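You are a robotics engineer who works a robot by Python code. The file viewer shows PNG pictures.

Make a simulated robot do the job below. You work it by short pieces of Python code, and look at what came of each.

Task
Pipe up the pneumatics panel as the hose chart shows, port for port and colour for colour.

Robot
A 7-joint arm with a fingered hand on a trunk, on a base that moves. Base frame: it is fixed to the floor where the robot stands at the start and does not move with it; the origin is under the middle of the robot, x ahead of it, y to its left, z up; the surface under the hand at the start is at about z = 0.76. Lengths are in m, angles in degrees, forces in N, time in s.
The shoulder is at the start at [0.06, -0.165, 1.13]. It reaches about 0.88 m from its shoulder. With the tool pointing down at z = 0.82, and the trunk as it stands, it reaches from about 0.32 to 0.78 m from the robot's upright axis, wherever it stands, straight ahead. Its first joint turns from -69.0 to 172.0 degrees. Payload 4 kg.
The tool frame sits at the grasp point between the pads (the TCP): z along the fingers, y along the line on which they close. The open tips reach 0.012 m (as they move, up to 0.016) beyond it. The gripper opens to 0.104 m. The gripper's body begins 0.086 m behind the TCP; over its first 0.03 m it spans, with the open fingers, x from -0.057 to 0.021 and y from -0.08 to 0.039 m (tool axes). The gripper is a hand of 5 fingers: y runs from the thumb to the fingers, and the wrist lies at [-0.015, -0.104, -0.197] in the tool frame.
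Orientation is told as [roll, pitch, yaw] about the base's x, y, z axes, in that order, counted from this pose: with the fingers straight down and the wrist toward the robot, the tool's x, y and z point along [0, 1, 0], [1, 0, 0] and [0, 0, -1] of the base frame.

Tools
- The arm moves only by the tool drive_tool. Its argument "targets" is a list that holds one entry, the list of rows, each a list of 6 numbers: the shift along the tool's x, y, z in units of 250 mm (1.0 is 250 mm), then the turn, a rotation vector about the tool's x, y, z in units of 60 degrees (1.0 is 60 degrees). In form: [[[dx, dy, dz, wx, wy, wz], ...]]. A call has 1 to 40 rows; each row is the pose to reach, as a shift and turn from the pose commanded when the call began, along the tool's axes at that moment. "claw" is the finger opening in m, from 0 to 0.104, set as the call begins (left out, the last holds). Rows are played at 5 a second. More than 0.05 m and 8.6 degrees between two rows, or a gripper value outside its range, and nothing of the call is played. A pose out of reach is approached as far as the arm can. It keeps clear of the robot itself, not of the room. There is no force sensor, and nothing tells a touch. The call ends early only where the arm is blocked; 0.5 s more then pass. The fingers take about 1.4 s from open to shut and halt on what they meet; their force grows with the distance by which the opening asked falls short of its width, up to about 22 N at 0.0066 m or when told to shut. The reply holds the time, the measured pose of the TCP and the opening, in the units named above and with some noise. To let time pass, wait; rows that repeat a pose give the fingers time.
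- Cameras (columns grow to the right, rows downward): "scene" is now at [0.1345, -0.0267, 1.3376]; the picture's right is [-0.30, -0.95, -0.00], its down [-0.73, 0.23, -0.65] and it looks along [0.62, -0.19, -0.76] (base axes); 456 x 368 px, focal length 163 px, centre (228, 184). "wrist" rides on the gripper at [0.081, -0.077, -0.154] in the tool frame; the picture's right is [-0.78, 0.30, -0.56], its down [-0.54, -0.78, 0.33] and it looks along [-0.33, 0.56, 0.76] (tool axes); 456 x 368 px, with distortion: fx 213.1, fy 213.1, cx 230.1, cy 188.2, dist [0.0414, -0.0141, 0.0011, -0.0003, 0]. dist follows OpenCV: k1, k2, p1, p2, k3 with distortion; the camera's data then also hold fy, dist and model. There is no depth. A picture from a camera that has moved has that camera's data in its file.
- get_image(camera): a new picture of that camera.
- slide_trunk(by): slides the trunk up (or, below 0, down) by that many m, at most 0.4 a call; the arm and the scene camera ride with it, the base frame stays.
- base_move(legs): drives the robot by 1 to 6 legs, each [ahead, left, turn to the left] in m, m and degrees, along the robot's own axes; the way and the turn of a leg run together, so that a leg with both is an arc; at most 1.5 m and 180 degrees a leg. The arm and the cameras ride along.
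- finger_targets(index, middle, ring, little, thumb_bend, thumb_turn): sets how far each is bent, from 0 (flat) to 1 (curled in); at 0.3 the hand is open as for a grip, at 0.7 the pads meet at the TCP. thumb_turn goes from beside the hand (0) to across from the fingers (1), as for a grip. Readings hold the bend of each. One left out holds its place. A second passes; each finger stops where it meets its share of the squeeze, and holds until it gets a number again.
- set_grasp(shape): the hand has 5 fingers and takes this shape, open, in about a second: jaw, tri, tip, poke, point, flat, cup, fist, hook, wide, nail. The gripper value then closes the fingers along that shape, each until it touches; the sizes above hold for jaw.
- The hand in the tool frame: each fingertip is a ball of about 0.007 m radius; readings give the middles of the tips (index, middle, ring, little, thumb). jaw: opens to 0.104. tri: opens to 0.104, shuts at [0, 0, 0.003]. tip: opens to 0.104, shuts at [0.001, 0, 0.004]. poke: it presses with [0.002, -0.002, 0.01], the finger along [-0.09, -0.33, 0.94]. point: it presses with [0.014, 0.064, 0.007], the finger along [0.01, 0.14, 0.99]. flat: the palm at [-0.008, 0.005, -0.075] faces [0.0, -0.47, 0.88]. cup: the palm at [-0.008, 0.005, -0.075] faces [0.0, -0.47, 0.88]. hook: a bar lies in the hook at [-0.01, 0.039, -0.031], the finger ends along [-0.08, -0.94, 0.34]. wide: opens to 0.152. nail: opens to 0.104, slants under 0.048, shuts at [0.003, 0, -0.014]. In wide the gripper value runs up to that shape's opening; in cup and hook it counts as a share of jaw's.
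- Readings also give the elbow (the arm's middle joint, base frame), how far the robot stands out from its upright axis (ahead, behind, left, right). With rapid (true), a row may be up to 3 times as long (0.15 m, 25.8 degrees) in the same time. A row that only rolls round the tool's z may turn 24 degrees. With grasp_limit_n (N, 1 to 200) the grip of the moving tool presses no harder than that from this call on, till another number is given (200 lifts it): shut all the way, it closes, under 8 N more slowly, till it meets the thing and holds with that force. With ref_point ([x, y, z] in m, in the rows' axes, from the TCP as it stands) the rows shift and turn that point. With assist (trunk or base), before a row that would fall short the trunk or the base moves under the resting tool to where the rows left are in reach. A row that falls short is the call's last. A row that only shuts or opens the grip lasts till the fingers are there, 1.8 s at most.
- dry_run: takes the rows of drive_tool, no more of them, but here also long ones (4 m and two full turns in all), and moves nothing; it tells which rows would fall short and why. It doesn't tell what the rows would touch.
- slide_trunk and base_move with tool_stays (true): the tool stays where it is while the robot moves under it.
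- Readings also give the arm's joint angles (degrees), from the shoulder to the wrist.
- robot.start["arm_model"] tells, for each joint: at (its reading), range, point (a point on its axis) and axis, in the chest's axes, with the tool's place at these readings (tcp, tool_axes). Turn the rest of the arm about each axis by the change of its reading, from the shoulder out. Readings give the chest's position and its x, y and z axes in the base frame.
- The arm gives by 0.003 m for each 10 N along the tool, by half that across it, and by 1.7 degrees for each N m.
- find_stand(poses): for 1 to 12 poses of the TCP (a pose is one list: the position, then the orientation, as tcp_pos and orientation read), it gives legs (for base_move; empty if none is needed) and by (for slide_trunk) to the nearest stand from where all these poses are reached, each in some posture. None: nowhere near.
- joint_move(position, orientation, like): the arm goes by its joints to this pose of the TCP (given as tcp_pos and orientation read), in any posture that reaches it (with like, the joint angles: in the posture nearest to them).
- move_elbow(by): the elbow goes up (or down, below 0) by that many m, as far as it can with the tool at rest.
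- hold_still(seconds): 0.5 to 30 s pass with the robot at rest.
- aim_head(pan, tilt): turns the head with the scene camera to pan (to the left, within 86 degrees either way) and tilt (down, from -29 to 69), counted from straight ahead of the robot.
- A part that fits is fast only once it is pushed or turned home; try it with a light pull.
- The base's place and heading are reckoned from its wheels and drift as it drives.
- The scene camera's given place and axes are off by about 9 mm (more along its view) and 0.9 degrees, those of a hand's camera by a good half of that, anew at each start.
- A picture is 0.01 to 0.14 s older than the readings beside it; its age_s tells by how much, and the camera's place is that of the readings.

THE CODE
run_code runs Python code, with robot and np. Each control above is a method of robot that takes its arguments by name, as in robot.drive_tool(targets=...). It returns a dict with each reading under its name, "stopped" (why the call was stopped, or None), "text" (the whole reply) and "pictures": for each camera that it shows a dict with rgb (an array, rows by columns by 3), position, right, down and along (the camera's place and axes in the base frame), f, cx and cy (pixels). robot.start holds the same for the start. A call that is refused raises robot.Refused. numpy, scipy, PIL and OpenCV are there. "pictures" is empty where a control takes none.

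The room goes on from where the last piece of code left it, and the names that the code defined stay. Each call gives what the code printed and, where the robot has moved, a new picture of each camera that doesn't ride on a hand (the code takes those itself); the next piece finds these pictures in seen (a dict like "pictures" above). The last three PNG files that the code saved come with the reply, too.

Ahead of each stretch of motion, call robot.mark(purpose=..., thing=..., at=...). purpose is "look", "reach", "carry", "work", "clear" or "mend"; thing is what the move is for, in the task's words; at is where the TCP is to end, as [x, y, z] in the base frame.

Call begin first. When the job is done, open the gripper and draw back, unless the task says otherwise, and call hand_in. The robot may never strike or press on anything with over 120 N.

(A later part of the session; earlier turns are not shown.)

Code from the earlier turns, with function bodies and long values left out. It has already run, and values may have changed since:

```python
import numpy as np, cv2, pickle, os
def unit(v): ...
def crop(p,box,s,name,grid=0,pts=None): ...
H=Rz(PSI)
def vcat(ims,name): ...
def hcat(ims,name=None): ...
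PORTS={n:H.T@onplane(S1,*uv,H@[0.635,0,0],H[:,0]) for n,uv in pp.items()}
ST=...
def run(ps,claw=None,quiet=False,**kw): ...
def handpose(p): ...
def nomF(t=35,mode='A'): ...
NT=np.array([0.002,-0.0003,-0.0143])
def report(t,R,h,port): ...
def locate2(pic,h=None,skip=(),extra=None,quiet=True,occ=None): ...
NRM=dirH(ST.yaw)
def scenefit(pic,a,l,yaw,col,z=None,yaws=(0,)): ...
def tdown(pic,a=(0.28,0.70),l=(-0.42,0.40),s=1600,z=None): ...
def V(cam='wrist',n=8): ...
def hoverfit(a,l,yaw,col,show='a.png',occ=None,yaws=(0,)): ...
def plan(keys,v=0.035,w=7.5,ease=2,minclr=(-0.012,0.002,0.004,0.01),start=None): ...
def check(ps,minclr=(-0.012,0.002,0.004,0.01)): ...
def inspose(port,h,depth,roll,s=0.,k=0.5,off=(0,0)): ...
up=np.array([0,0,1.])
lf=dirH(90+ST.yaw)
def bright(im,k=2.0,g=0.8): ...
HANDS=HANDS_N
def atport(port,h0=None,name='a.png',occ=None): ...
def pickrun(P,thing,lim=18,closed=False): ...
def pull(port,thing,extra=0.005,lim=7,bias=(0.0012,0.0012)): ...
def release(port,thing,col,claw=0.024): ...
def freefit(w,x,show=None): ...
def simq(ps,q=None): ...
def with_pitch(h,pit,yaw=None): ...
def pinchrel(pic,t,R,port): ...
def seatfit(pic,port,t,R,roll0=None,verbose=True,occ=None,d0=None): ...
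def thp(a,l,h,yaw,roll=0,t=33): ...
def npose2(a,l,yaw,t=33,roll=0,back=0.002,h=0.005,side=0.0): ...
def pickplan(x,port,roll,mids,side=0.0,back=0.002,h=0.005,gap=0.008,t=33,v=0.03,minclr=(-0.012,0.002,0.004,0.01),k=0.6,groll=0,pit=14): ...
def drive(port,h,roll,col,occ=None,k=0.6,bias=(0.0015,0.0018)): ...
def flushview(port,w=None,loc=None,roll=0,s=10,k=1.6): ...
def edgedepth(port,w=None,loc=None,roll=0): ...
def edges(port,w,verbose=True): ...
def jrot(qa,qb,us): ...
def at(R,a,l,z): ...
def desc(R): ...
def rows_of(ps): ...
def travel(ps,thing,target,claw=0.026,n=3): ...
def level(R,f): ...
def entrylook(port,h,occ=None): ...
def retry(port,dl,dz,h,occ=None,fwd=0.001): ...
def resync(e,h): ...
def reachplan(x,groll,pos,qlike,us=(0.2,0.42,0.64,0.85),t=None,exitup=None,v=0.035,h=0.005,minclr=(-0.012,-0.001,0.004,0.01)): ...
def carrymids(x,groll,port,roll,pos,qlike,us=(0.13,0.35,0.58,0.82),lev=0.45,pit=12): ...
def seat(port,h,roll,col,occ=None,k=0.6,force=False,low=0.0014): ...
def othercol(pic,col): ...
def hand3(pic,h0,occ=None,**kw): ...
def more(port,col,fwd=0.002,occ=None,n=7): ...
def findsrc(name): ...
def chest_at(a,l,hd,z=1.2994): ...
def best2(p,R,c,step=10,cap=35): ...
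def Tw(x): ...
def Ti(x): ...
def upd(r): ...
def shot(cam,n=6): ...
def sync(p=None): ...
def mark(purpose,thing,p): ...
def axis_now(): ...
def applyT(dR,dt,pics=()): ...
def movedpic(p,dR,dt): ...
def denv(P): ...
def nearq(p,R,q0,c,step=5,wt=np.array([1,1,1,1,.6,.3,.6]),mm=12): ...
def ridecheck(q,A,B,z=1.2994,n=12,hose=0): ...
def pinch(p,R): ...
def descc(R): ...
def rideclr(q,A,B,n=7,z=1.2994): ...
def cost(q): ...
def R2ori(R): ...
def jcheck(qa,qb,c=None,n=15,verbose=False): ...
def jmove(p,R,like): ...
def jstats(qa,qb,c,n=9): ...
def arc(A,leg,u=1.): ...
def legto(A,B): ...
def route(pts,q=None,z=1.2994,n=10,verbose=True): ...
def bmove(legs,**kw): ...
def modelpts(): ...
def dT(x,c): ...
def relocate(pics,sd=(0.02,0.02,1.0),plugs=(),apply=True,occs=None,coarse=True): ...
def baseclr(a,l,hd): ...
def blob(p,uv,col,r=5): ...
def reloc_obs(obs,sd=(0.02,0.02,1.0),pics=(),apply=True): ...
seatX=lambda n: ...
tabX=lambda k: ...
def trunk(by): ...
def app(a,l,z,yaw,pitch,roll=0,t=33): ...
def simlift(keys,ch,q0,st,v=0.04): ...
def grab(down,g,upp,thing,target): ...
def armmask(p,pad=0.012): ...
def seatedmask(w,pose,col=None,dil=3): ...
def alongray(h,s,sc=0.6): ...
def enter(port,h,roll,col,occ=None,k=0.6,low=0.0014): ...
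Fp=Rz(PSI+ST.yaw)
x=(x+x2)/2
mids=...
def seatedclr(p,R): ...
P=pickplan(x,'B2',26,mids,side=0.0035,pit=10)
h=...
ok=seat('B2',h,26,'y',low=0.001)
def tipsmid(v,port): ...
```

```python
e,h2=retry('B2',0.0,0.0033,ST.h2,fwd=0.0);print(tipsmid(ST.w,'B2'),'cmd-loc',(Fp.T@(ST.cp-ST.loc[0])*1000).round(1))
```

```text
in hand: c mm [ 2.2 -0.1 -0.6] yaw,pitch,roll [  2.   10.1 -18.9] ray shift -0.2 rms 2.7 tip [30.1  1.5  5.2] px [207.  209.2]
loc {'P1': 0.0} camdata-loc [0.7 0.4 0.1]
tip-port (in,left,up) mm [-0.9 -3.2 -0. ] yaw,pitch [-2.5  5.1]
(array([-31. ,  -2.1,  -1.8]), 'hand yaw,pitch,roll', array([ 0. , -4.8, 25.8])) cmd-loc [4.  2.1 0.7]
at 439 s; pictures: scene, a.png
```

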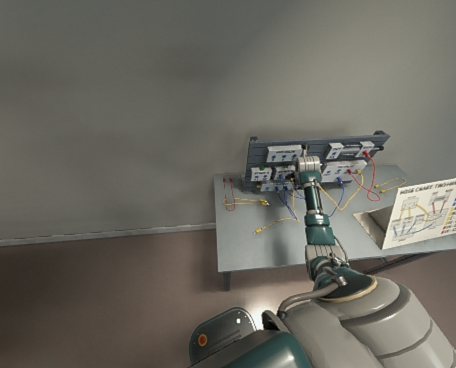

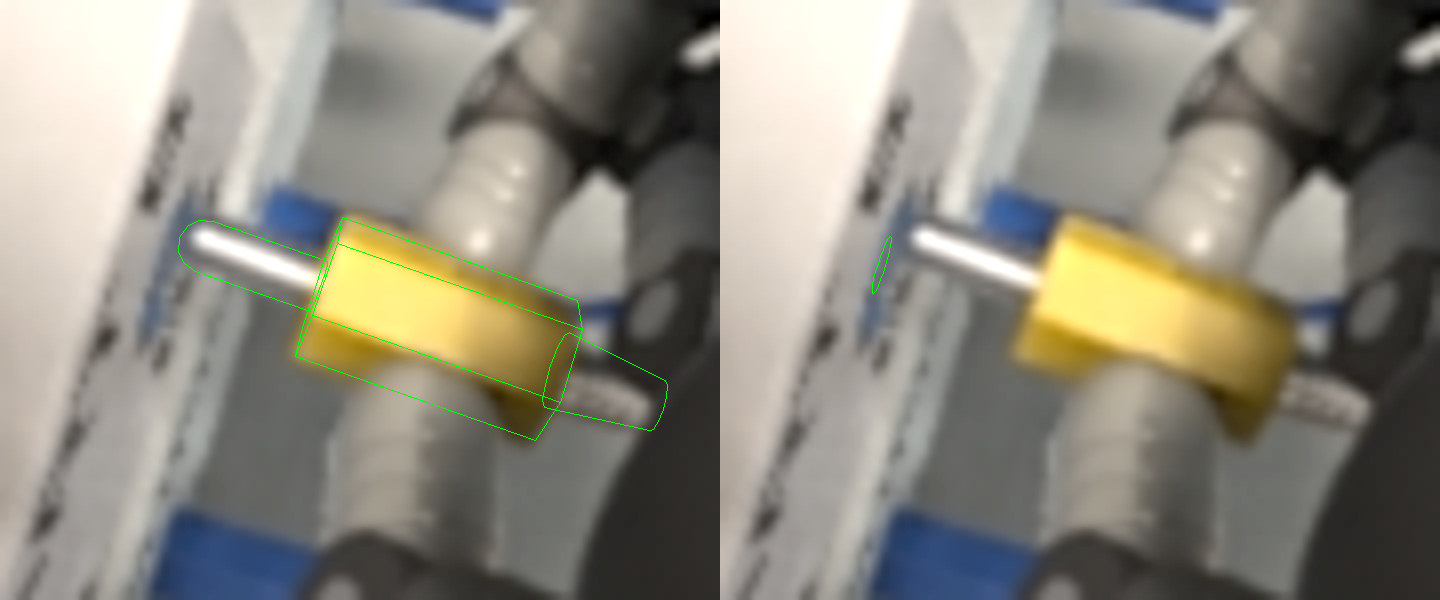

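```python
for k in('W176','W177','W178','W179'):
    v=ST.views[k];r=v['r'];print(k,(Fp.T@(Tw(r['tcp_pos'])-H@PORTS['B2'])*1000).round(1),(Fp.T@(handpose(v)[0]-H@PORTS['B2'])*1000).round(1),(Fp.T@(v['pose'][0]-H@PORTS['B2'])*1000).round(1),np.round(r['joint angles'],1),r['fingertips'][0],r['fingertips'][4],r['opening'])
print('cmd',(Fp.T@(ST.cp-H@PORTS['B2'])*1000).round(1))
t,R=ST.loc;P_=(HANDS[:,:3]@R.T+t)@H;cl=denv(P_)[1]-HANDS[:,3];print(np.argsort(cl)[:4],np.sort(cl)[:4].round(4),P_[np.argsort(cl)[:4]].round(3),seatedclr(t,R))
s=V('scene');hcat([bright(crop(s,(270,135,340,205),10,None),1.2),crop(ST.w,(0,0,456,368),1.9,None)],'a.png')
```

```text
W176 [-34.5   8.5 -14. ] [-35.2   8.1 -14.1] [-34.5   8.3 -14. ] [ 11.5  29.9  23.6  87.8  12.  -85.3  97.5] [0.0039, 0.011, -0.0138] [0.0029, -0.0142, -0.0156] 0.0096
W177 [-29.    4.  -17.3] [-30.8   5.1 -18.3] [-29.8   5.5 -17.6] [ 12.4  29.9  23.   86.2  10.8 -84.8  98.2] [0.0039, 0.011, -0.0138] [0.0029, -0.0142, -0.0156] 0.0096
W178 [-23.4   2.1 -19. ] [-25.5   2.6 -20.2] [-25.7   3.8 -19.9] [ 14.3  30.3  22.2  83.9  10.4 -85.3  98.3] [0.0042, 0.0103, -0.0144] [0.0035, -0.0117, -0.0167] 0.0086
W179 [-24.1   2.3 -14.9] [-25.5   3.5 -15. ] [-26.3   3.2 -15.2] [ 14.4  30.3  22.4  84.4  10.4 -85.8  98.2] [0.0029, 0.0102, -0.0146] [0.0025, -0.0121, -0.0151] 0.0081
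cmd [-22.3   5.2 -14.5]
[ 7  8 18 10] [0.0084 0.0092 0.0218 0.0244] [[ 0.599 -0.035  0.93 ]
 [ 0.606  0.046  0.95 ]
 [ 0.614  0.016  1.111]
 [ 0.586 -0.036  0.963]] {'R1': (7, 10.7), 'B1': (8, 13.1)}
at 439 s; pictures: a.png
```

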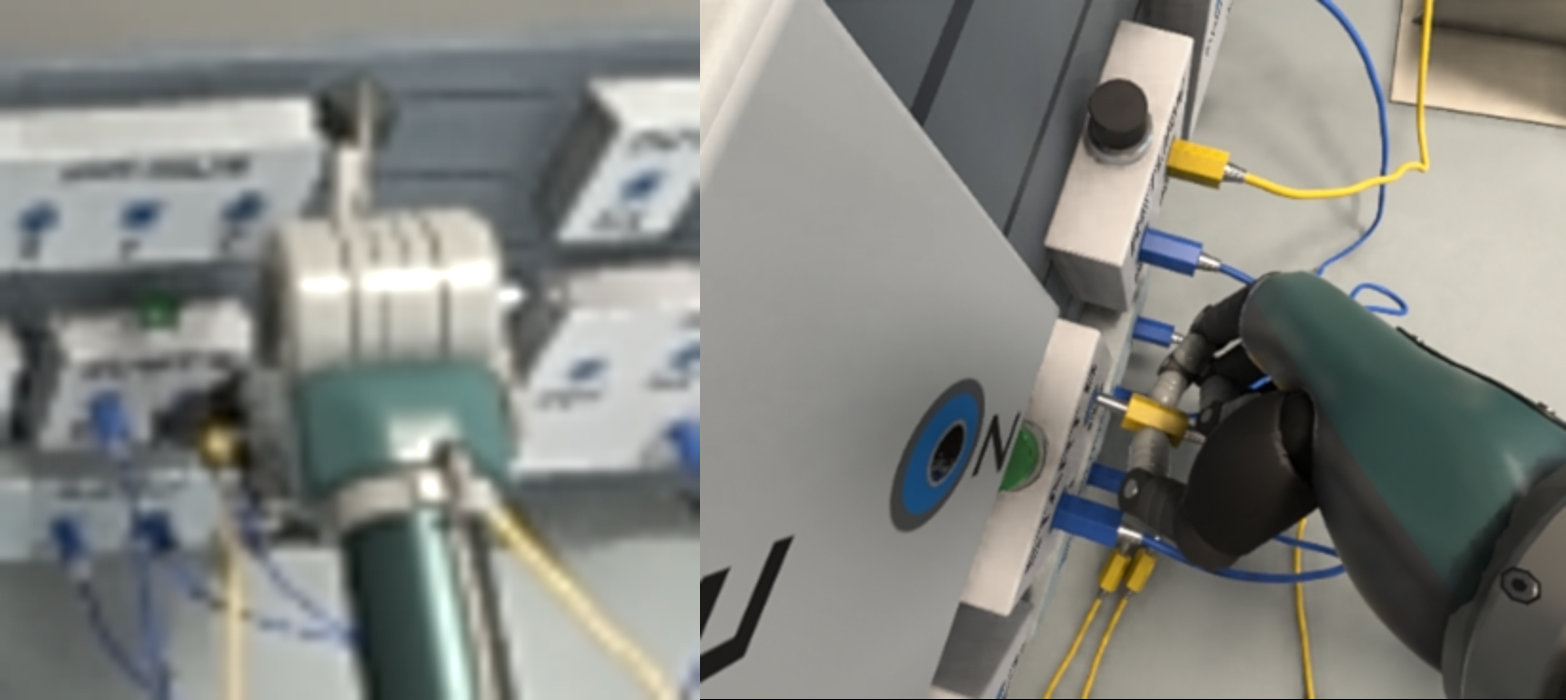

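```python
e,h2=retry('B2',0.0033,-0.0003,h2,fwd=0.001);print(tipsmid(ST.w,'B2'),'cmd-loc',(Fp.T@(ST.cp-ST.loc[0])*1000).round(1))
```

```text
in hand: c mm [ 2.3 -0.2 -0.8] yaw,pitch,roll [  0.    8.6 -18.4] ray shift -0.8 rms 2.8 tip [30.6  0.8  5.1] px [206.8 208.4]
loc {'P1': 0.0} camdata-loc [0.3 0.7 0.2]
tip-port (in,left,up) mm [2.8 0.8 0.4] yaw,pitch [-3.5  3.1]
(array([-27.3,   2.4,  -0.2]), 'hand yaw,pitch,roll', array([ 0.2, -4.7, 25.9])) cmd-loc [ 1.6  0.9 -0.4]
at 441 s; pictures: scene, a.png
```

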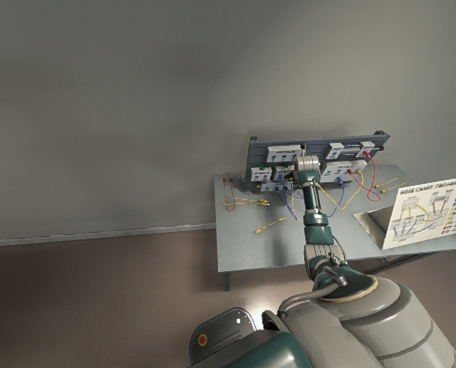

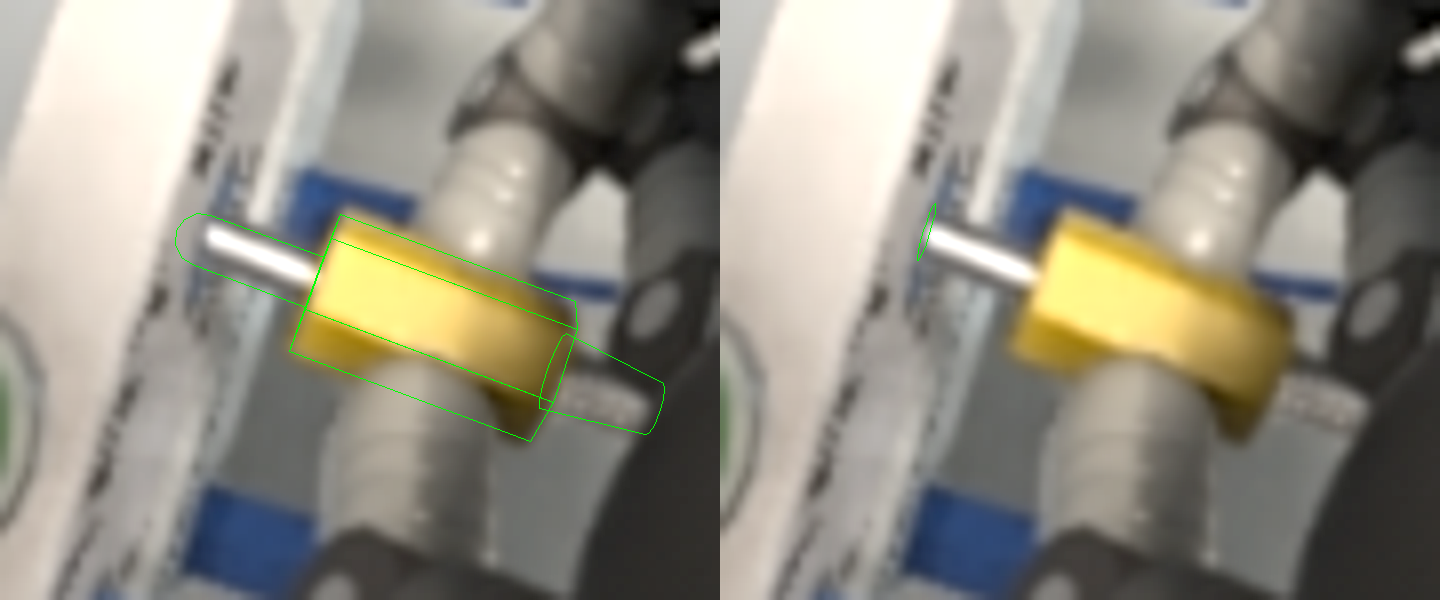

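```python
h=resync(e,h2)
ok=drive('B2',h,26,'y',bias=(0.0018,0.0018));print(ok)
if ok:edges('B2',ST.w);flushview('B2',roll=ST.xs[4]).save('b.png')
```

```text
rows 16 hand [0.148 0.003 0.308 0.207] [ 5 15  1 14] arm [0.204 0.062 0.325 0.265] [ 2 14  4 15] margin 33.0 q [ 16.  29.  22.  82.   9. -80.  99.] elbow [0.21 0.09 1.02]
loc {'P1': 0.0} camdata-loc [-0.4 -0.3 -0.1]
B2 depth mm 13.6 side -0.2 yaw,pitch,roll [ 0.2 -2.2  6.4] rms 3.5
tips rel plug centre (ahead,left,up) mm [ 0.2 -0.4  1. ]
overshoot 7.5
NOT HOME
False
at 445 s; pictures: scene, a.png
```

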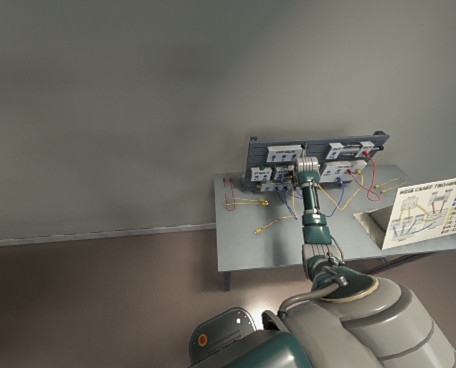

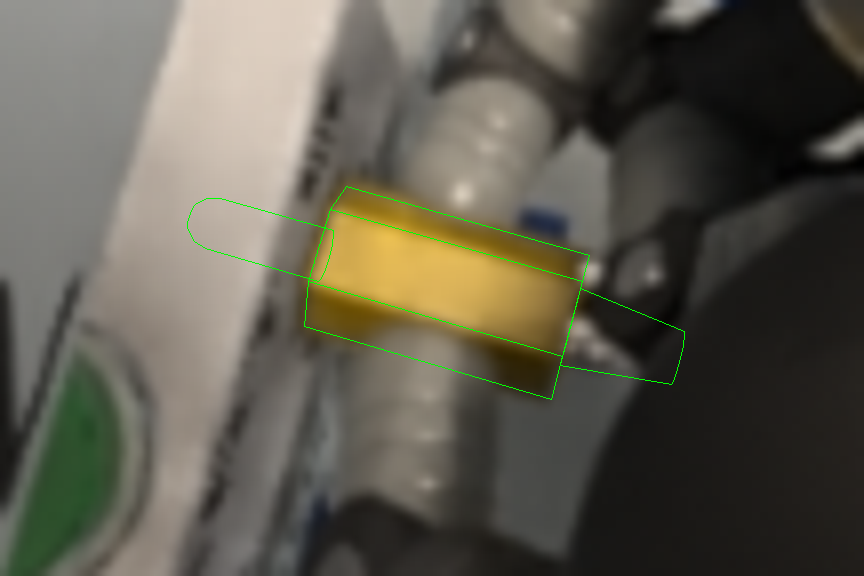

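```python
edges('B2',ST.w)
ST.bias=(0.0,-0.0007)
ok=more('B2','y',fwd=0.0015,n=6);print(ok)
flushview('B2',roll=ST.xs[4]).save('b.png')
```

```text
B2 W182 front, rear (chroma), front (luma) (np.float64(-0.5), np.float64(-26.9), np.float64(-1.5))
bias [ 0.     -0.0007]
loc {'P1': 0.1} camdata-loc [ 0.  -1.7 -0.4]
B2 depth mm 13.6 side 0.3 yaw,pitch,roll [ 1.2 -1.7  5.6] rms 2.9
tips rel plug centre (ahead,left,up) mm [1.4 0.3 0.2]
overshoot 7.2
NOT HOME
False
at 446 s; pictures: scene, a.png, b.png
```

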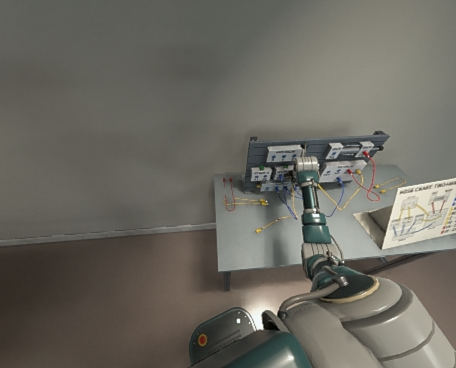

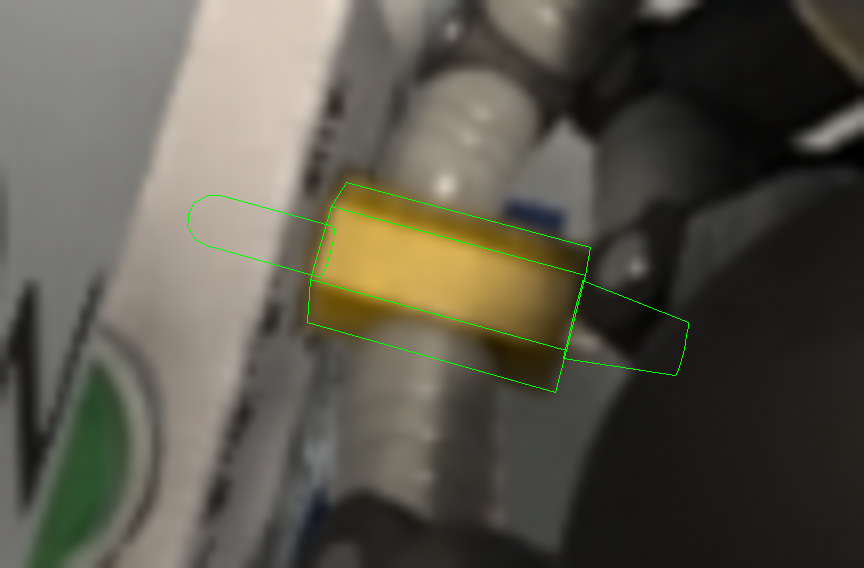

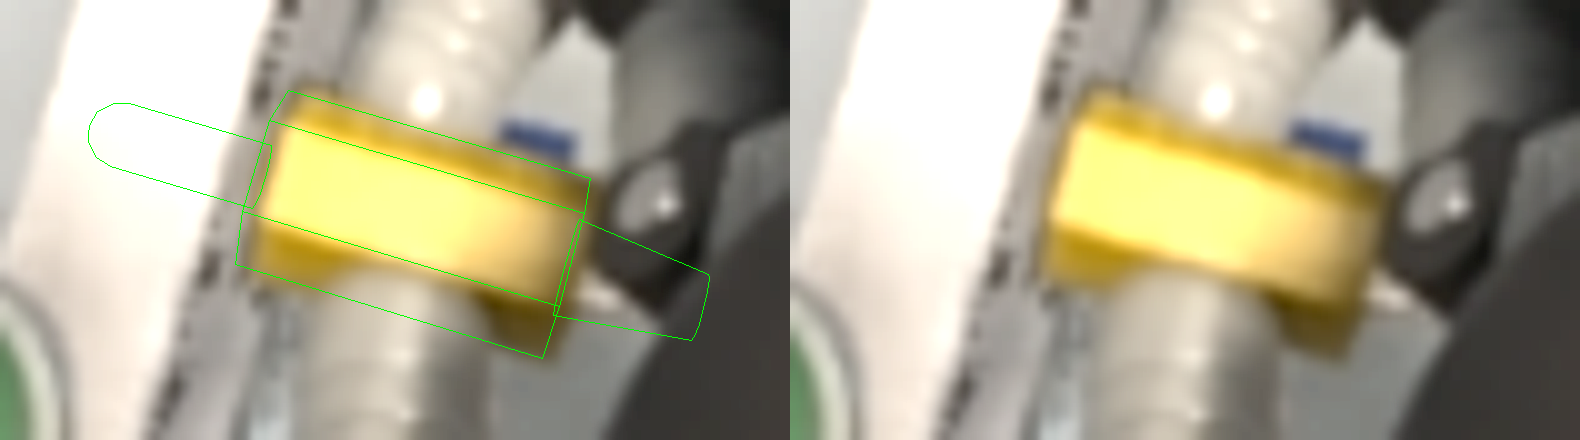

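```python
w=ST.w
for n in('B2','B1','R1','R2'):
    try:edges(n,w)
    except Exception as ex:print(n,ex)
print(findsrc('edgedepth'))
ims=[flushview(n,roll=0,s=7) for n in('B1','R1','R2')]
vcat(ims,'a.png');crop(w,(0,0,456,368),2.2,'b.png')
```

```text
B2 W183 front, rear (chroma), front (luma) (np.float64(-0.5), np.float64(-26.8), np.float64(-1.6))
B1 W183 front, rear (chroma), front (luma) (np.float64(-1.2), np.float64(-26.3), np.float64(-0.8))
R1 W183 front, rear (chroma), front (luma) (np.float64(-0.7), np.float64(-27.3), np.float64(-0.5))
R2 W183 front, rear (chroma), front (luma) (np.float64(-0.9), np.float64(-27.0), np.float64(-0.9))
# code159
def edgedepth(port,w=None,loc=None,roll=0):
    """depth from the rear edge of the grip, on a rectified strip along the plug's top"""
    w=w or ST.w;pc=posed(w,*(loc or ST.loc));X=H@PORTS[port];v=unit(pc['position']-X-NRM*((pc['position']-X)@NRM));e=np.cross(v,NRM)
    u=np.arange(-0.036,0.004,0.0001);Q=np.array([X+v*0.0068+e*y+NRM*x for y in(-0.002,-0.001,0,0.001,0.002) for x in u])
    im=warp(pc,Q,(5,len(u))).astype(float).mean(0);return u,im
at 446 s; pictures: a.png, b.png
```

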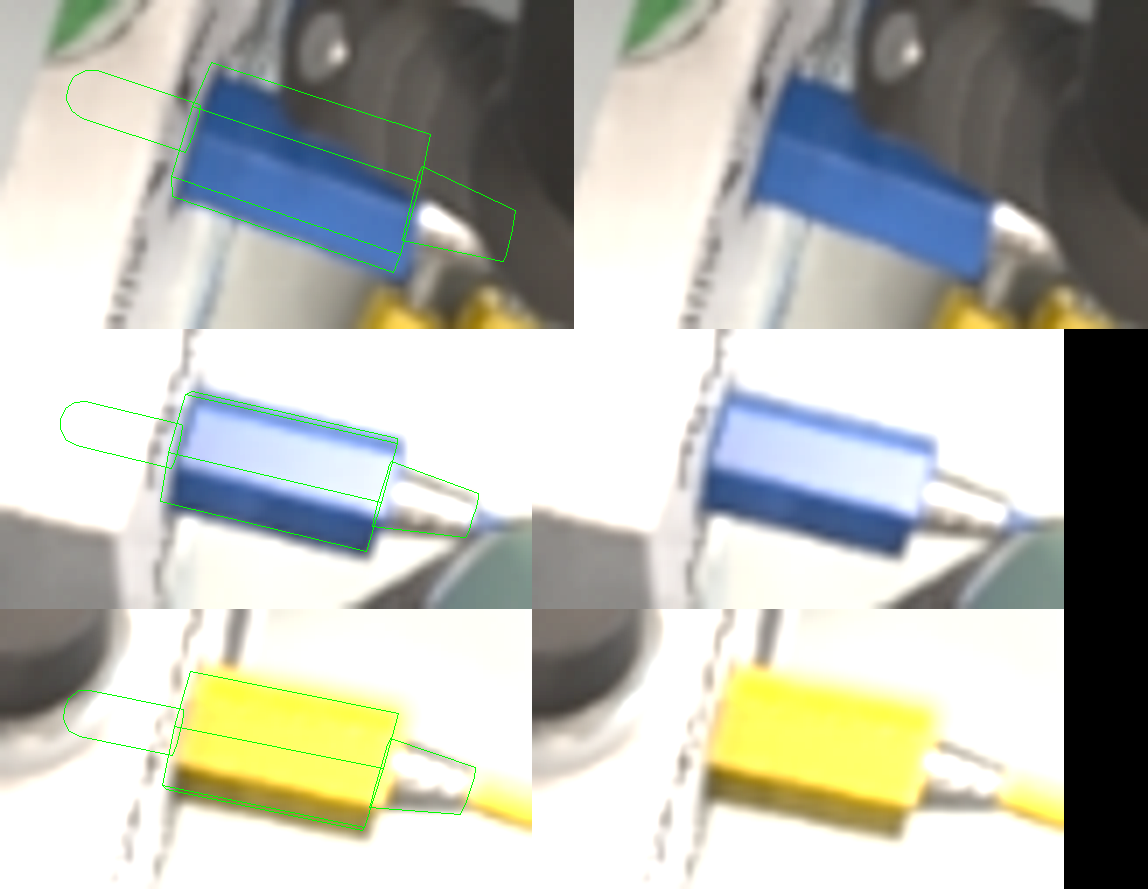

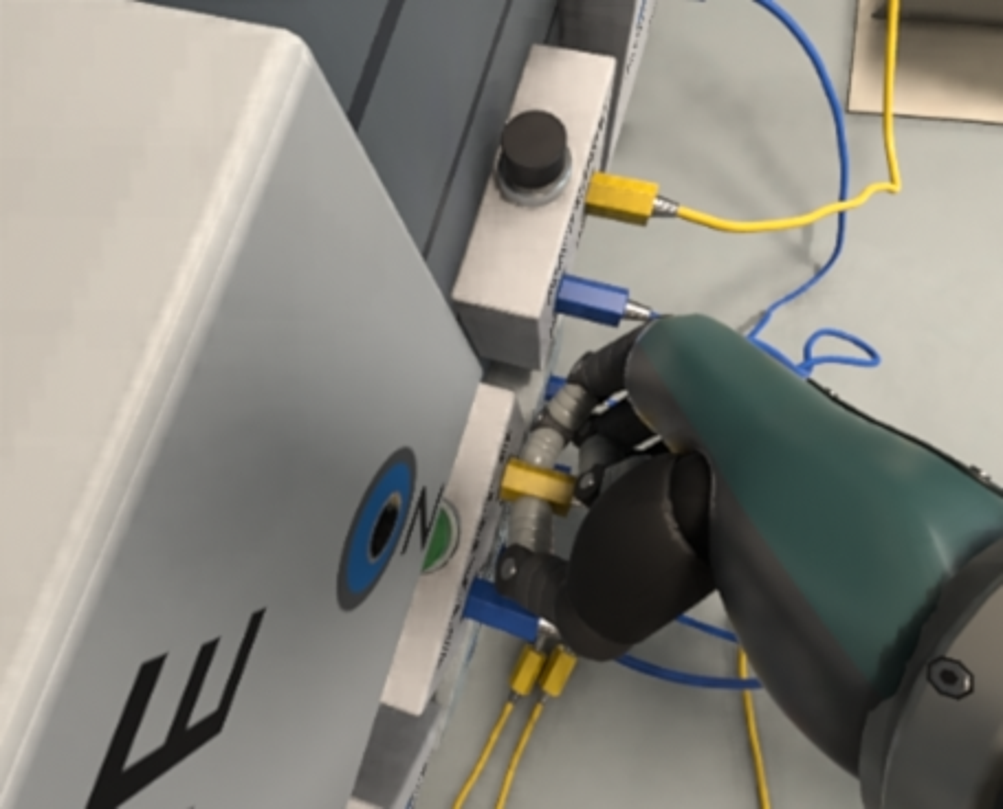

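```python
xs_,e=pull('B2','check the yellow plug in B2 with a light pull',extra=0.0055,bias=(0.0014,0.0006));print('pull load mm',round((ST.loc[0]-ST.cp)@NRM*1000,1))
for n in('B2','B1','R1','R2'):edges(n,ST.w)
s=V('scene');tdown(s,(0.26,0.70),(-0.2,0.42),1600).save('b.png')
```

```text
loc {'P1': 0.0} camdata-loc [-0.4 -0.3 -0.1]
B2 depth mm 13.8 side -0.0 yaw,pitch,roll [-1.8 -1.1  4.3] rms 3.5
tips rel plug centre (ahead,left,up) mm [-1.6  0.6  0.5]
pull load mm 1.1
B2 W184 front, rear (chroma), front (luma) (np.float64(-0.5), np.float64(-27.1), np.float64(-1.5))
B1 W184 front, rear (chroma), front (luma) (np.float64(-1.0), np.float64(-26.1), np.float64(-0.6))
R1 W184 front, rear (chroma), front (luma) (np.float64(-0.9), np.float64(-27.4), np.float64(0.0))
R2 W184 front, rear (chroma), front (luma) (np.float64(-1.1), np.float64(-27.2), np.float64(-0.6))
at 448 s; pictures: scene, a.png, b.png
```

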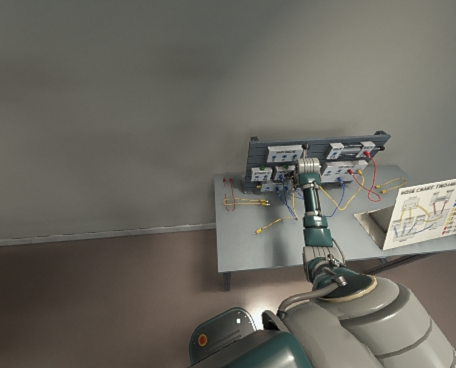

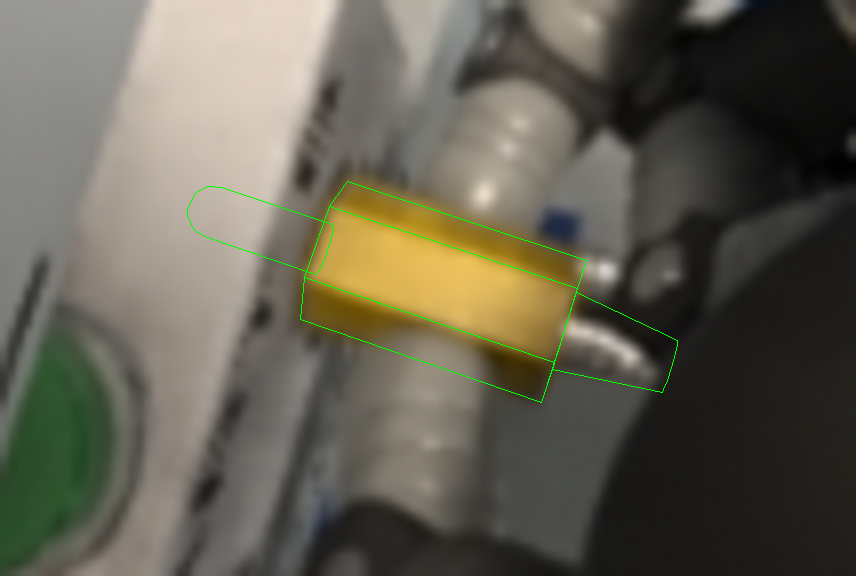

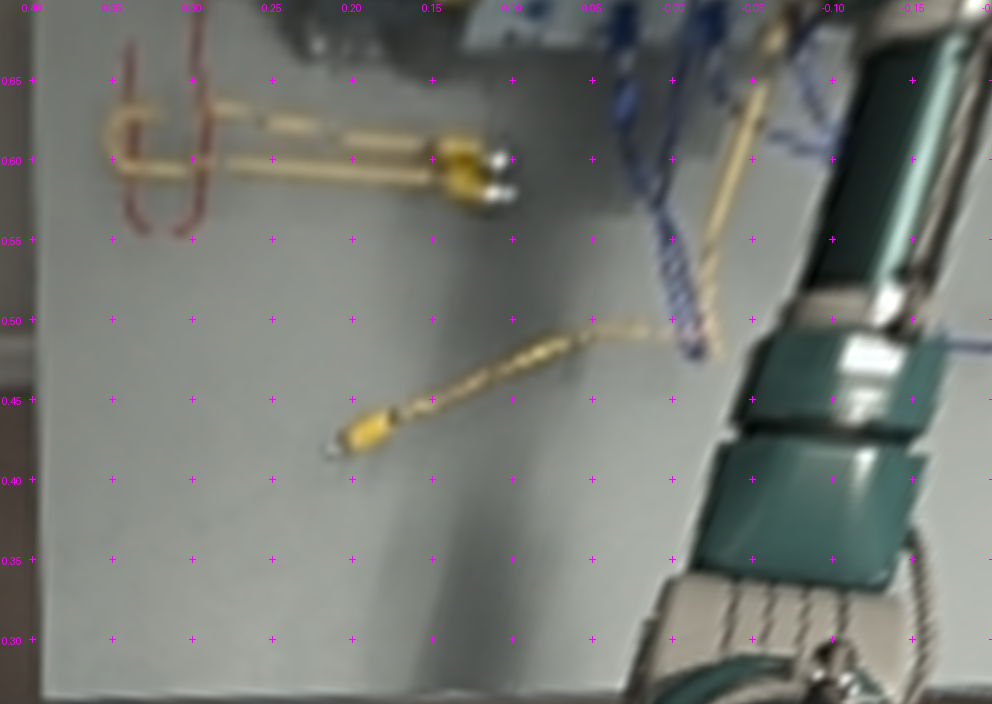

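```python
def seat2(port,h,roll,col,occ=None,k=0.6,off=(0.0008,-0.0002),bias=(0.0018,0.0016),fix=None):
    nm={'b':'blue','y':'yellow','r':'red'}[col]
    e=report(ST.cp,ST.cR,h,port)
    if np.hypot(e[1]-off[0],e[2]-off[1])>0.002 or e[0]<-0.009:
        ps=plan([inspose(port,h,-0.004,roll,0,k,off=off)],v=0.005,w=3)
        if not ST.ok:return False
        run(ps,quiet=True)
        if fix:w=V();ST.cp,ST.cR=locate2(w,h,occ=occ);ST.w=w
        else:h=atport(port,h,occ=occ)
        e=report(ST.cp,ST.cR,h,port);print(tipsmid(ST.w,port))
    if np.hypot(e[1]-off[0],e[2]-off[1])>0.0035 or e[0]>-0.001:print('OFF AXIS');return False
    ds=[d for d in(-0.005,-0.003,-0.001,0.0015,0.0035,0.0045,0.0045) if d>e[0]+0.0005]
    ps=check([inspose(port,h,d,roll,0,k,off=off) for d in ds],minclr=(-0.012,0.0,0.004,0.01))
    if not ST.ok:return False
    mark('work','push the %s plug into %s'%(nm,port),inspose(port,h,0.0151,roll,1,1)[0])
    run(ps,claw=0.0,grasp_limit_n=22,quiet=True);ST.h=h
    e,h2=entrylook(port,h,occ);ST.ee=e;print(tipsmid(ST.w,port),'cmd-loc',(Fp.T@(ST.cp-ST.loc[0])*1000).round(1))
    if e[0]<0.0018:print('NOT ENTERED');return False
    h=resync(e,h2);ST.h=h
    return drive(port,h,roll,col,occ,k,bias)
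ya=scenefit(s,0.432,0.19,112,'y',yaws=(0,-10,10))
pos=[(0.56,0.035,0.99),(0.51,0.09,0.985),(0.46,0.15,0.925),(0.435,0.182,0.85)]
upv=unit(up*np.cos(np.radians(20))-lf*np.sin(np.radians(20))*0.3)
ps,g=reachplan(ya,0,pos,[-15,30,15,90,65,-60,-10]);Q,mg,dq=simq(ps);print(Q[::3].round(),dq);print([seatedclr(*p_) for p_ in ps[:5]])
```

```text
scene fit [  0.4303   0.1903 118.2257] rms 3.6
goal q [-13.  32.  13.  82.  83. -61. -33.]
[array([30., -4., 26.]), array([60., -4., 25.]), array([86., -0., 20.]), array([107.,   1.,   9.])]
rows 22 hand [0.023 0.01  0.291 0.22 ] [21  0  6  0] arm [0.113 0.076 0.308 0.279] [21  0  8  0] margin 22.0 q [-11.  26.  20.  82.  76. -68. -34.] elbow [0.08 0.07 1.  ]
[[ 14.  29.  24.  86.  10. -82.  99.]
 [  9.  30.  28.  97.  14. -90.  96.]
 [  6.  36.  29.  98.  30. -92.  76.]
 [  0.  38.  30. 101.  44. -93.  58.]
 [ -7.  35.  30. 106.  54. -88.  38.]
 [-12.  30.  25. 102.  62. -78.  10.]
 [-11.  26.  21.  86.  73. -69. -26.]
 [-11.  26.  20.  82.  76. -68. -34.]] 13.381365982004297
[{'R1': (7, 14.5), 'B1': (8, 15.9)}, {'R1': (7, 17.2)}, {}, {}, {}]
at 448 s; pictures: scene
```

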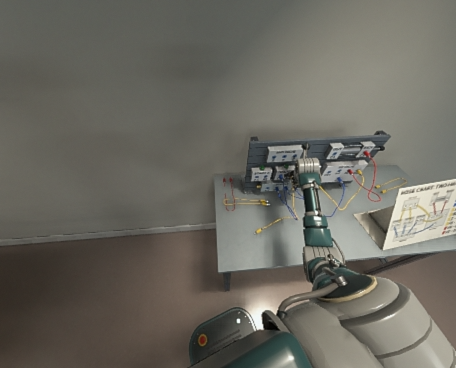

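```python
release('B2','yellow plug in B2','y',claw=0.026)
upv=unit(up*0.96-lf*0.28)
ps,g=reachplan(ya,0,pos,[-15,30,15,90,65,-60,-10],exitup=upv)
if ST.ok:
    travel(ps,'other plug of the yellow hose from B2',g[0]);x=hoverfit(*ya,'y',yaws=(0,-10,10));w=ST.views['W%d'%ST.n];x2,dz=freefit(w,x)
    s=V('scene');crop(s,(220,130,360,270),6,'b.png')
```

```text
goal q [-12.  32.  14.  82.  82. -62. -33.]
[array([30., -4., 26.]), array([60., -4., 25.]), array([86., -0., 20.]), array([107.,   1.,   9.])]
rows 22 hand [0.023 0.002 0.287 0.219] [21  0  3  0] arm [0.113 0.075 0.31  0.278] [21  0  8  0] margin 22.0 q [-10.  26.  20.  82.  76. -68. -34.] elbow [0.08 0.07 1.  ]
t 454.5 tcpH [0.4253 0.1912 0.7759] err mm [-0.2 -0.2 -0.2] deg [-0.01  0.22  0.31] open 0.0257 q [-10.  26.  21.  82.  76. -69. -34.] elbowH [0.094 0.072 1.   ] chest [0.0854, 0.3593, 1.3003] stopped None
   tips [0.0024, 0.0201, -0.0142] [0.0025, -0.0212, -0.015] arm clr [0.116 0.154 0.31  0.396]
hover fit [  0.4299   0.1912 117.8942  -5.556 ] rms 2.9
free [0.4308 0.1921 0.7633] dz -2.6 yaw 118.9 pitch 1.6 roll 53 rms 2.6
at 455 s; pictures: scene, a.png, b.png
```

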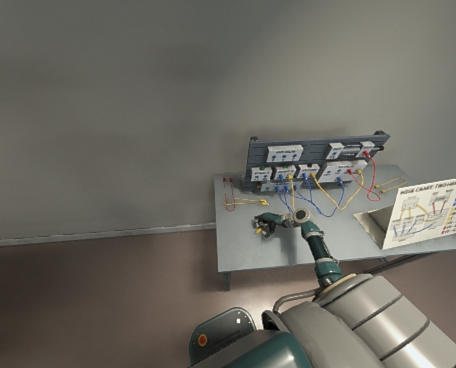

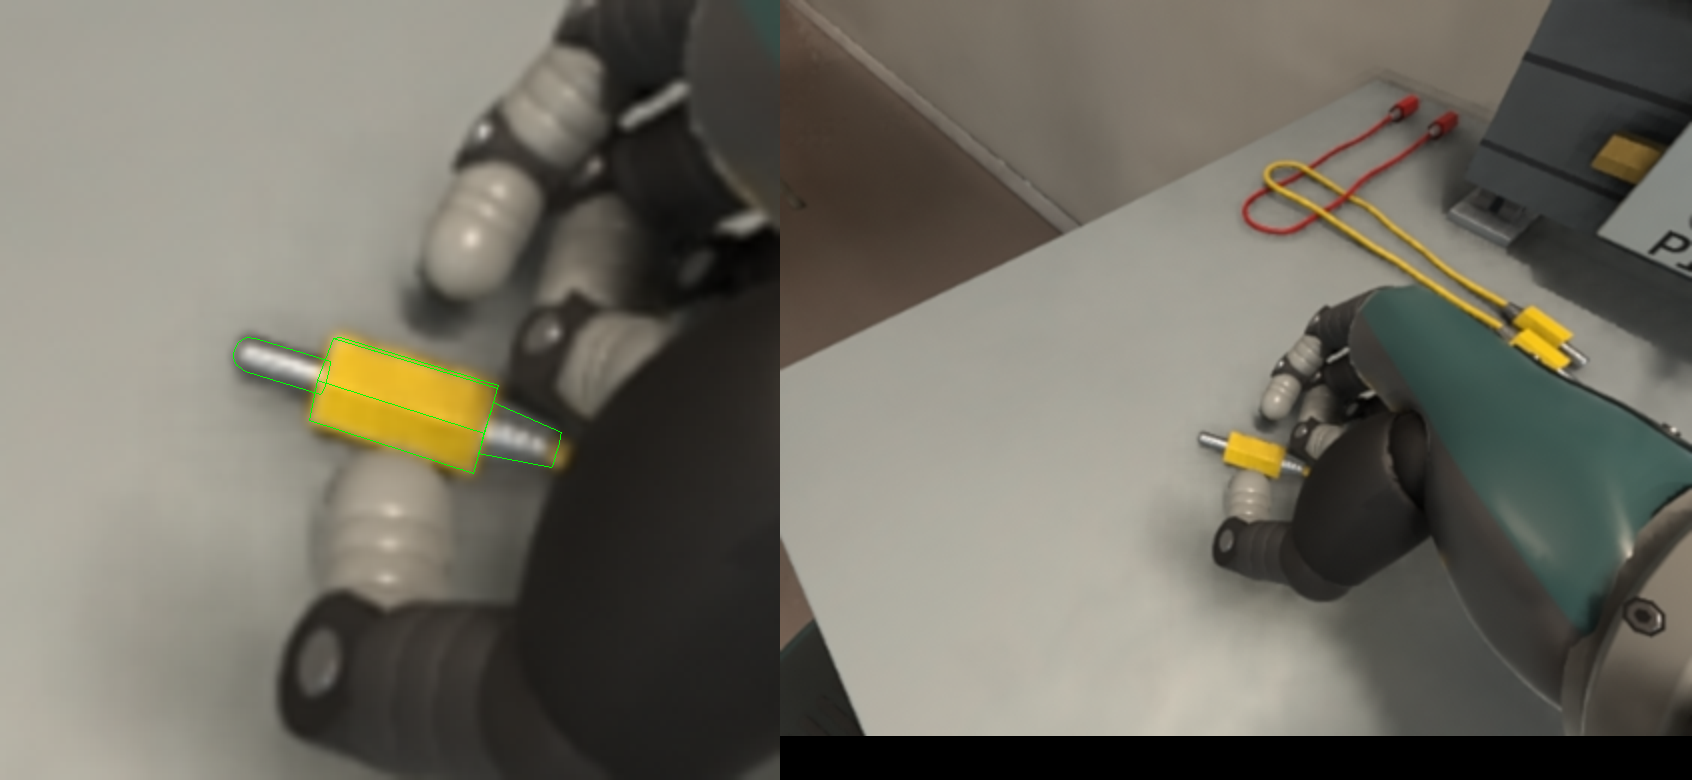

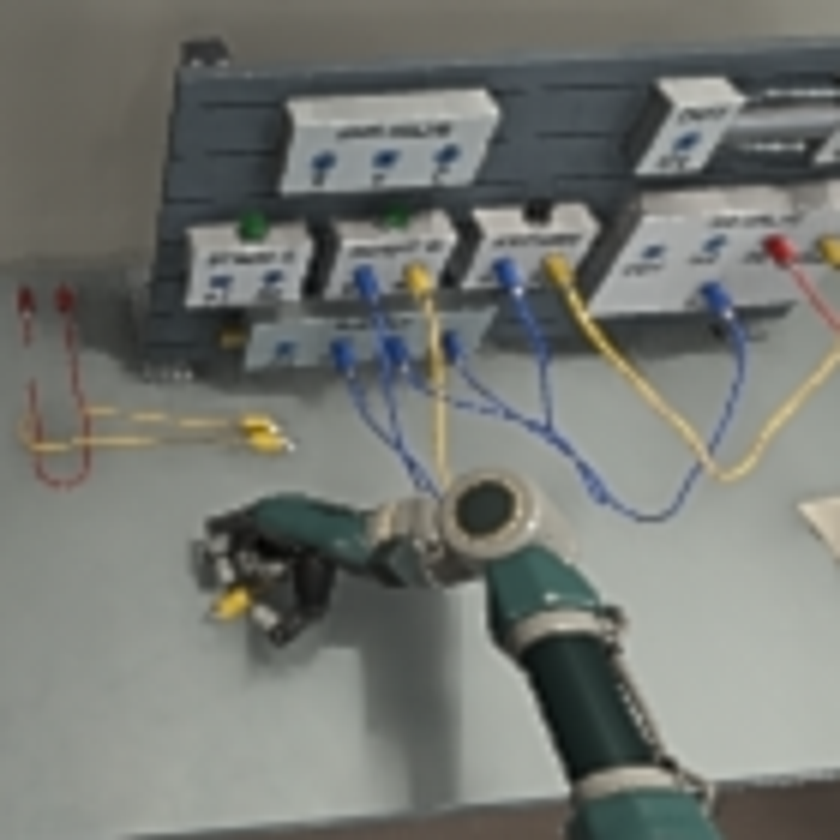

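```python
x=x*0.7+x2*0.3
mids=carrymids(x,0,'Y',12,[(0.422,0.18,0.835),(0.405,0.125,0.93),(0.44,0.07,1.035),(0.535,0.068,1.08)],[15,35,15,105,5,-90,100],us=(0.1,0.28,0.52,0.8))
P=pickplan(x,'Y',12,mids,pit=10,h=0.0047)
Q,mg,dq=simq(P['carry']);print(Q[::3].round(),dq,Q[:,3].max())
```

```text
goal q [ 36.   1.  38. 101. -36. -94.  65.]
[array([113.,  -1.,   4.]), array([99., -4., 10.]), array([73., -6., 12.]), array([33., -6., 11.])]
rows 27 hand [-0.002  0.035  0.305  0.228] [ 1 26  9 26] arm [0.089 0.135 0.303 0.288] [ 1 26  9 26] margin 10.0 q [  20.   41.    4.  102.    8. -105.  111.] elbow [0.23 0.05 1.06]
[[ -10.   26.   20.   83.   74.  -68.  -31.]
 [ -18.   29.   27.  102.   68.  -73.   -8.]
 [ -23.   33.   38.  113.   67.  -79.    9.]
 [ -22.   38.   46.  118.   62.  -86.   30.]
 [ -14.   43.   40.  120.   48.  -91.   57.]
 [  -0.   47.   25.  117.   32.  -97.   82.]
 [  14.   44.    9.  108.   15. -103.  103.]
 [  20.   41.    4.  102.    8. -105.  110.]] 9.312074069018706 120.480223731246
at 455 s; pictures: scene
```

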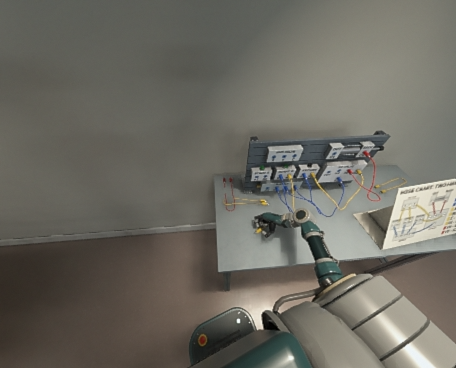

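```python
if pickrun(P,'other end of the yellow hose to Y'):
    h=atport('Y');print(tipsmid(ST.w,'Y'))
```

```text
closed to 0.011
lifted 0.0102
t 463.0 tcpH [0.605  0.0775 1.0366] err mm [-0.7 -0.2  2. ] deg [0.1  0.1  0.02] open 0.0085 q [  19.   40.    6.  103.    8. -106.  109.] elbowH [0.25  0.051 1.061] chest [0.0875, 0.3578, 1.2984] stopped None
   tips [0.0042, 0.0106, -0.0137] [0.0044, -0.0136, -0.0148] arm clr [0.238 0.138 0.371 0.291]
in hand: c mm [ 1.2 -0.1 -1.6] yaw,pitch,roll [  2.1  12.4 -19.4] ray shift -0.1 rms 4.3 tip [30.5  2.1  5.7] px [206.2 209.3]
loc {'X': 0.2, 'Y': 0.2, 'Z': 0.1, 'C1': 0.1, 'A1': 0.2, 'A2': 0.4, 'V14': 0.2, 'V4': 0.7, 'P1': 0.5, 'y4a': 6.9, 'y4b': 8.1} camdata-loc [ 0.2  0.9 -0.1]
tip-port (in,left,up) mm [-10.8   2.2   1.7] yaw,pitch [0.5 8.8]
(array([-39.6,   1.8,  -1. ]), 'hand yaw,pitch,roll', array([ 1.1, -3.8, 12.3]))
at 463 s; pictures: scene, a.png
```

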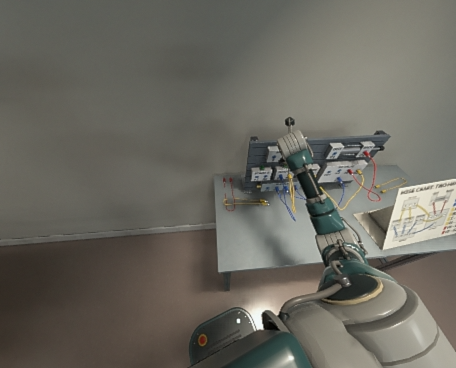

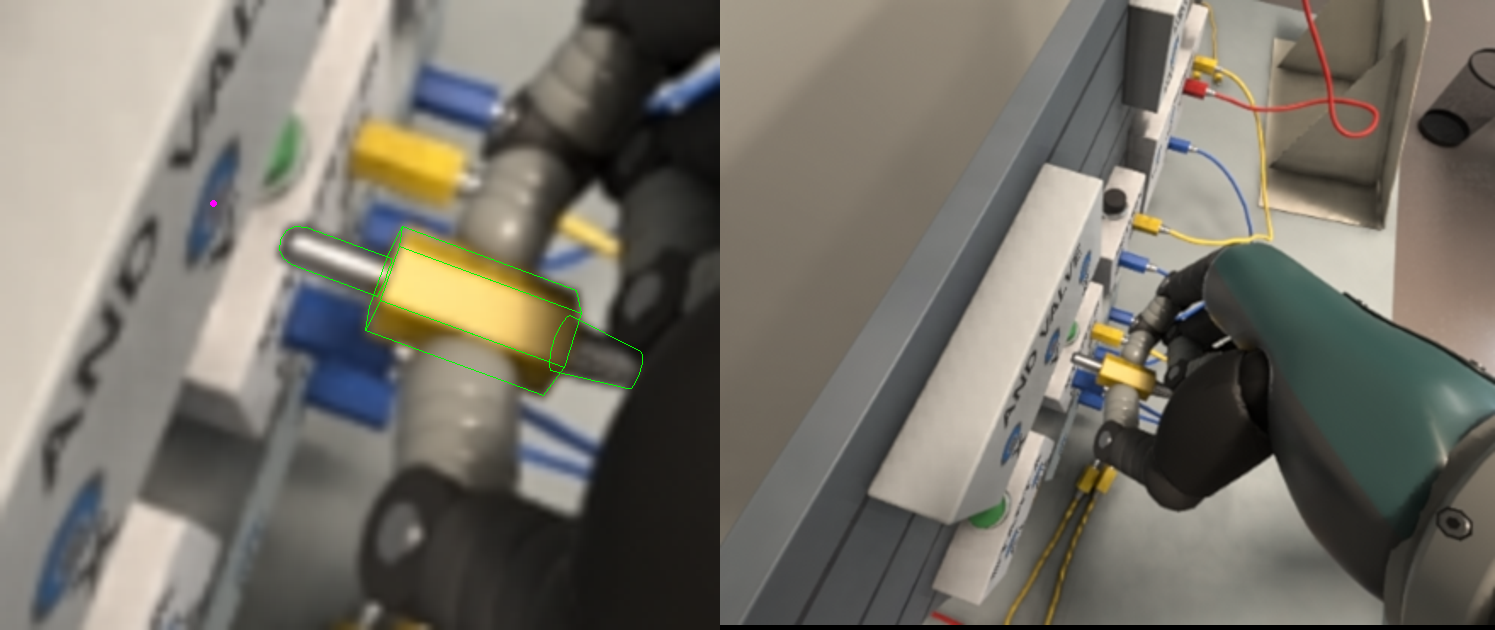

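```python
ST.moved|={'y4a','y4b'};ST.bias=None
ok=seat2('Y',h,12,'y');print(ok)
if ok:edges('Y',ST.w);flushview('Y',roll=ST.xs[4]).save('b.png')
```

```text
tip-port (in,left,up) mm [-10.8   2.2   1.7] yaw,pitch [0.5 8.8]
rows 2 hand [0.278 0.03  0.369 0.22 ] [1 1 0 1] arm [0.239 0.13  0.371 0.28 ] [0 1 0 1] margin 9.0 q [  21.   40.    4.  101.    7. -106.  109.] elbow [0.24 0.05 1.06]
in hand: c mm [ 1.1 -0.2 -2. ] yaw,pitch,roll [  0.8  10.  -18. ] ray shift -0.5 rms 4.5 tip [30.6  1.4  4.1] px [206.5 209.6]
loc {'X': 0.4, 'Y': 0.3, 'Z': 0.1, 'A1': 0.1, 'A2': 0.4, 'V4': 1.2, 'P1': 0.8} camdata-loc [-0.8  1.3  0.1]
tip-port (in,left,up) mm [-4.  -0.1 -1.7] yaw,pitch [-1.2  5.3]
tip-port (in,left,up) mm [-4.  -0.1 -1.7] yaw,pitch [-1.2  5.3]
(array([-32.7,   0.3,  -2.2]), 'hand yaw,pitch,roll', array([-0. , -4.7, 11.6]))
rows 6 hand [0.278 0.022 0.37  0.215] [0 4 0 4] arm [0.239 0.126 0.372 0.275] [0 4 0 4] margin 10.0 q [  22.   40.    4.  100.    7. -105.  109.] elbow [0.24 0.05 1.06]
in hand: c mm [ 0.5 -0.4 -1. ] yaw,pitch,roll [ -4.5  -1.2 -16. ] ray shift -1.6 rms 3.9 tip [29.2 -1.4 -0.9] px [209.5 210.1]
loc {'X': 1.0, 'Z': 0.2, 'A1': 0.2, 'A2': 0.5, 'V14': 9.2, 'V4': 1.5, 'P1': 0.5} camdata-loc [0.4 0.2 0. ]
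tip-port (in,left,up) mm [ 2.6 -1.  -5.2] yaw,pitch [-3.7 -6.3]
(array([-25.4,   1. ,  -1. ]), 'hand yaw,pitch,roll', array([ 0.4, -4.2, 12.1])) cmd-loc [ 0.3  0.  -0.4]
rows 16 hand [0.275 0.001 0.37  0.205] [ 5 14  0 14] arm [0.236 0.115 0.374 0.264] [ 0 14  0 15] margin 14.0 q [  24.   39.    3.   97.    5. -100.  111.] elbow [0.25 0.06 1.06]
loc {'X': 0.3, 'Z': 0.2, 'C1': 0.1, 'A1': 0.3, 'A2': 14.1} camdata-loc [ 0.3 -1.1 -0.4]
Y depth mm 14.3 side 0.1 yaw,pitch,roll [-0.  -2.5 -8.2] rms 3.1
tips rel plug centre (ahead,left,up) mm [ 1.4 -0.1 -0.7]
overshoot 6.6
NOT HOME
False
at 470 s; pictures: scene, a.png
```

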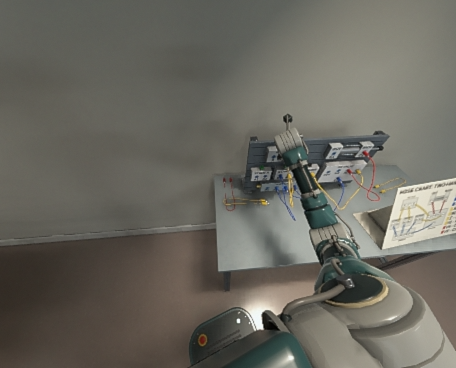

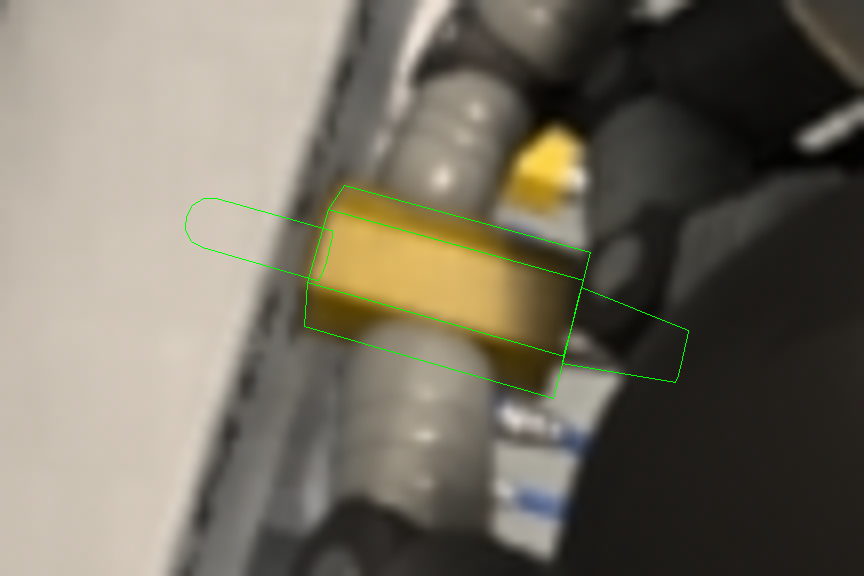

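```python
edges('Y',ST.w);flushview('Y',roll=ST.xs[4],k=1.3).save('a.png')
```

```text
Y W191 front, rear (chroma), front (luma) (np.float64(0.3), np.float64(-26.0), np.float64(-0.8))
at 470 s; pictures: a.png
```

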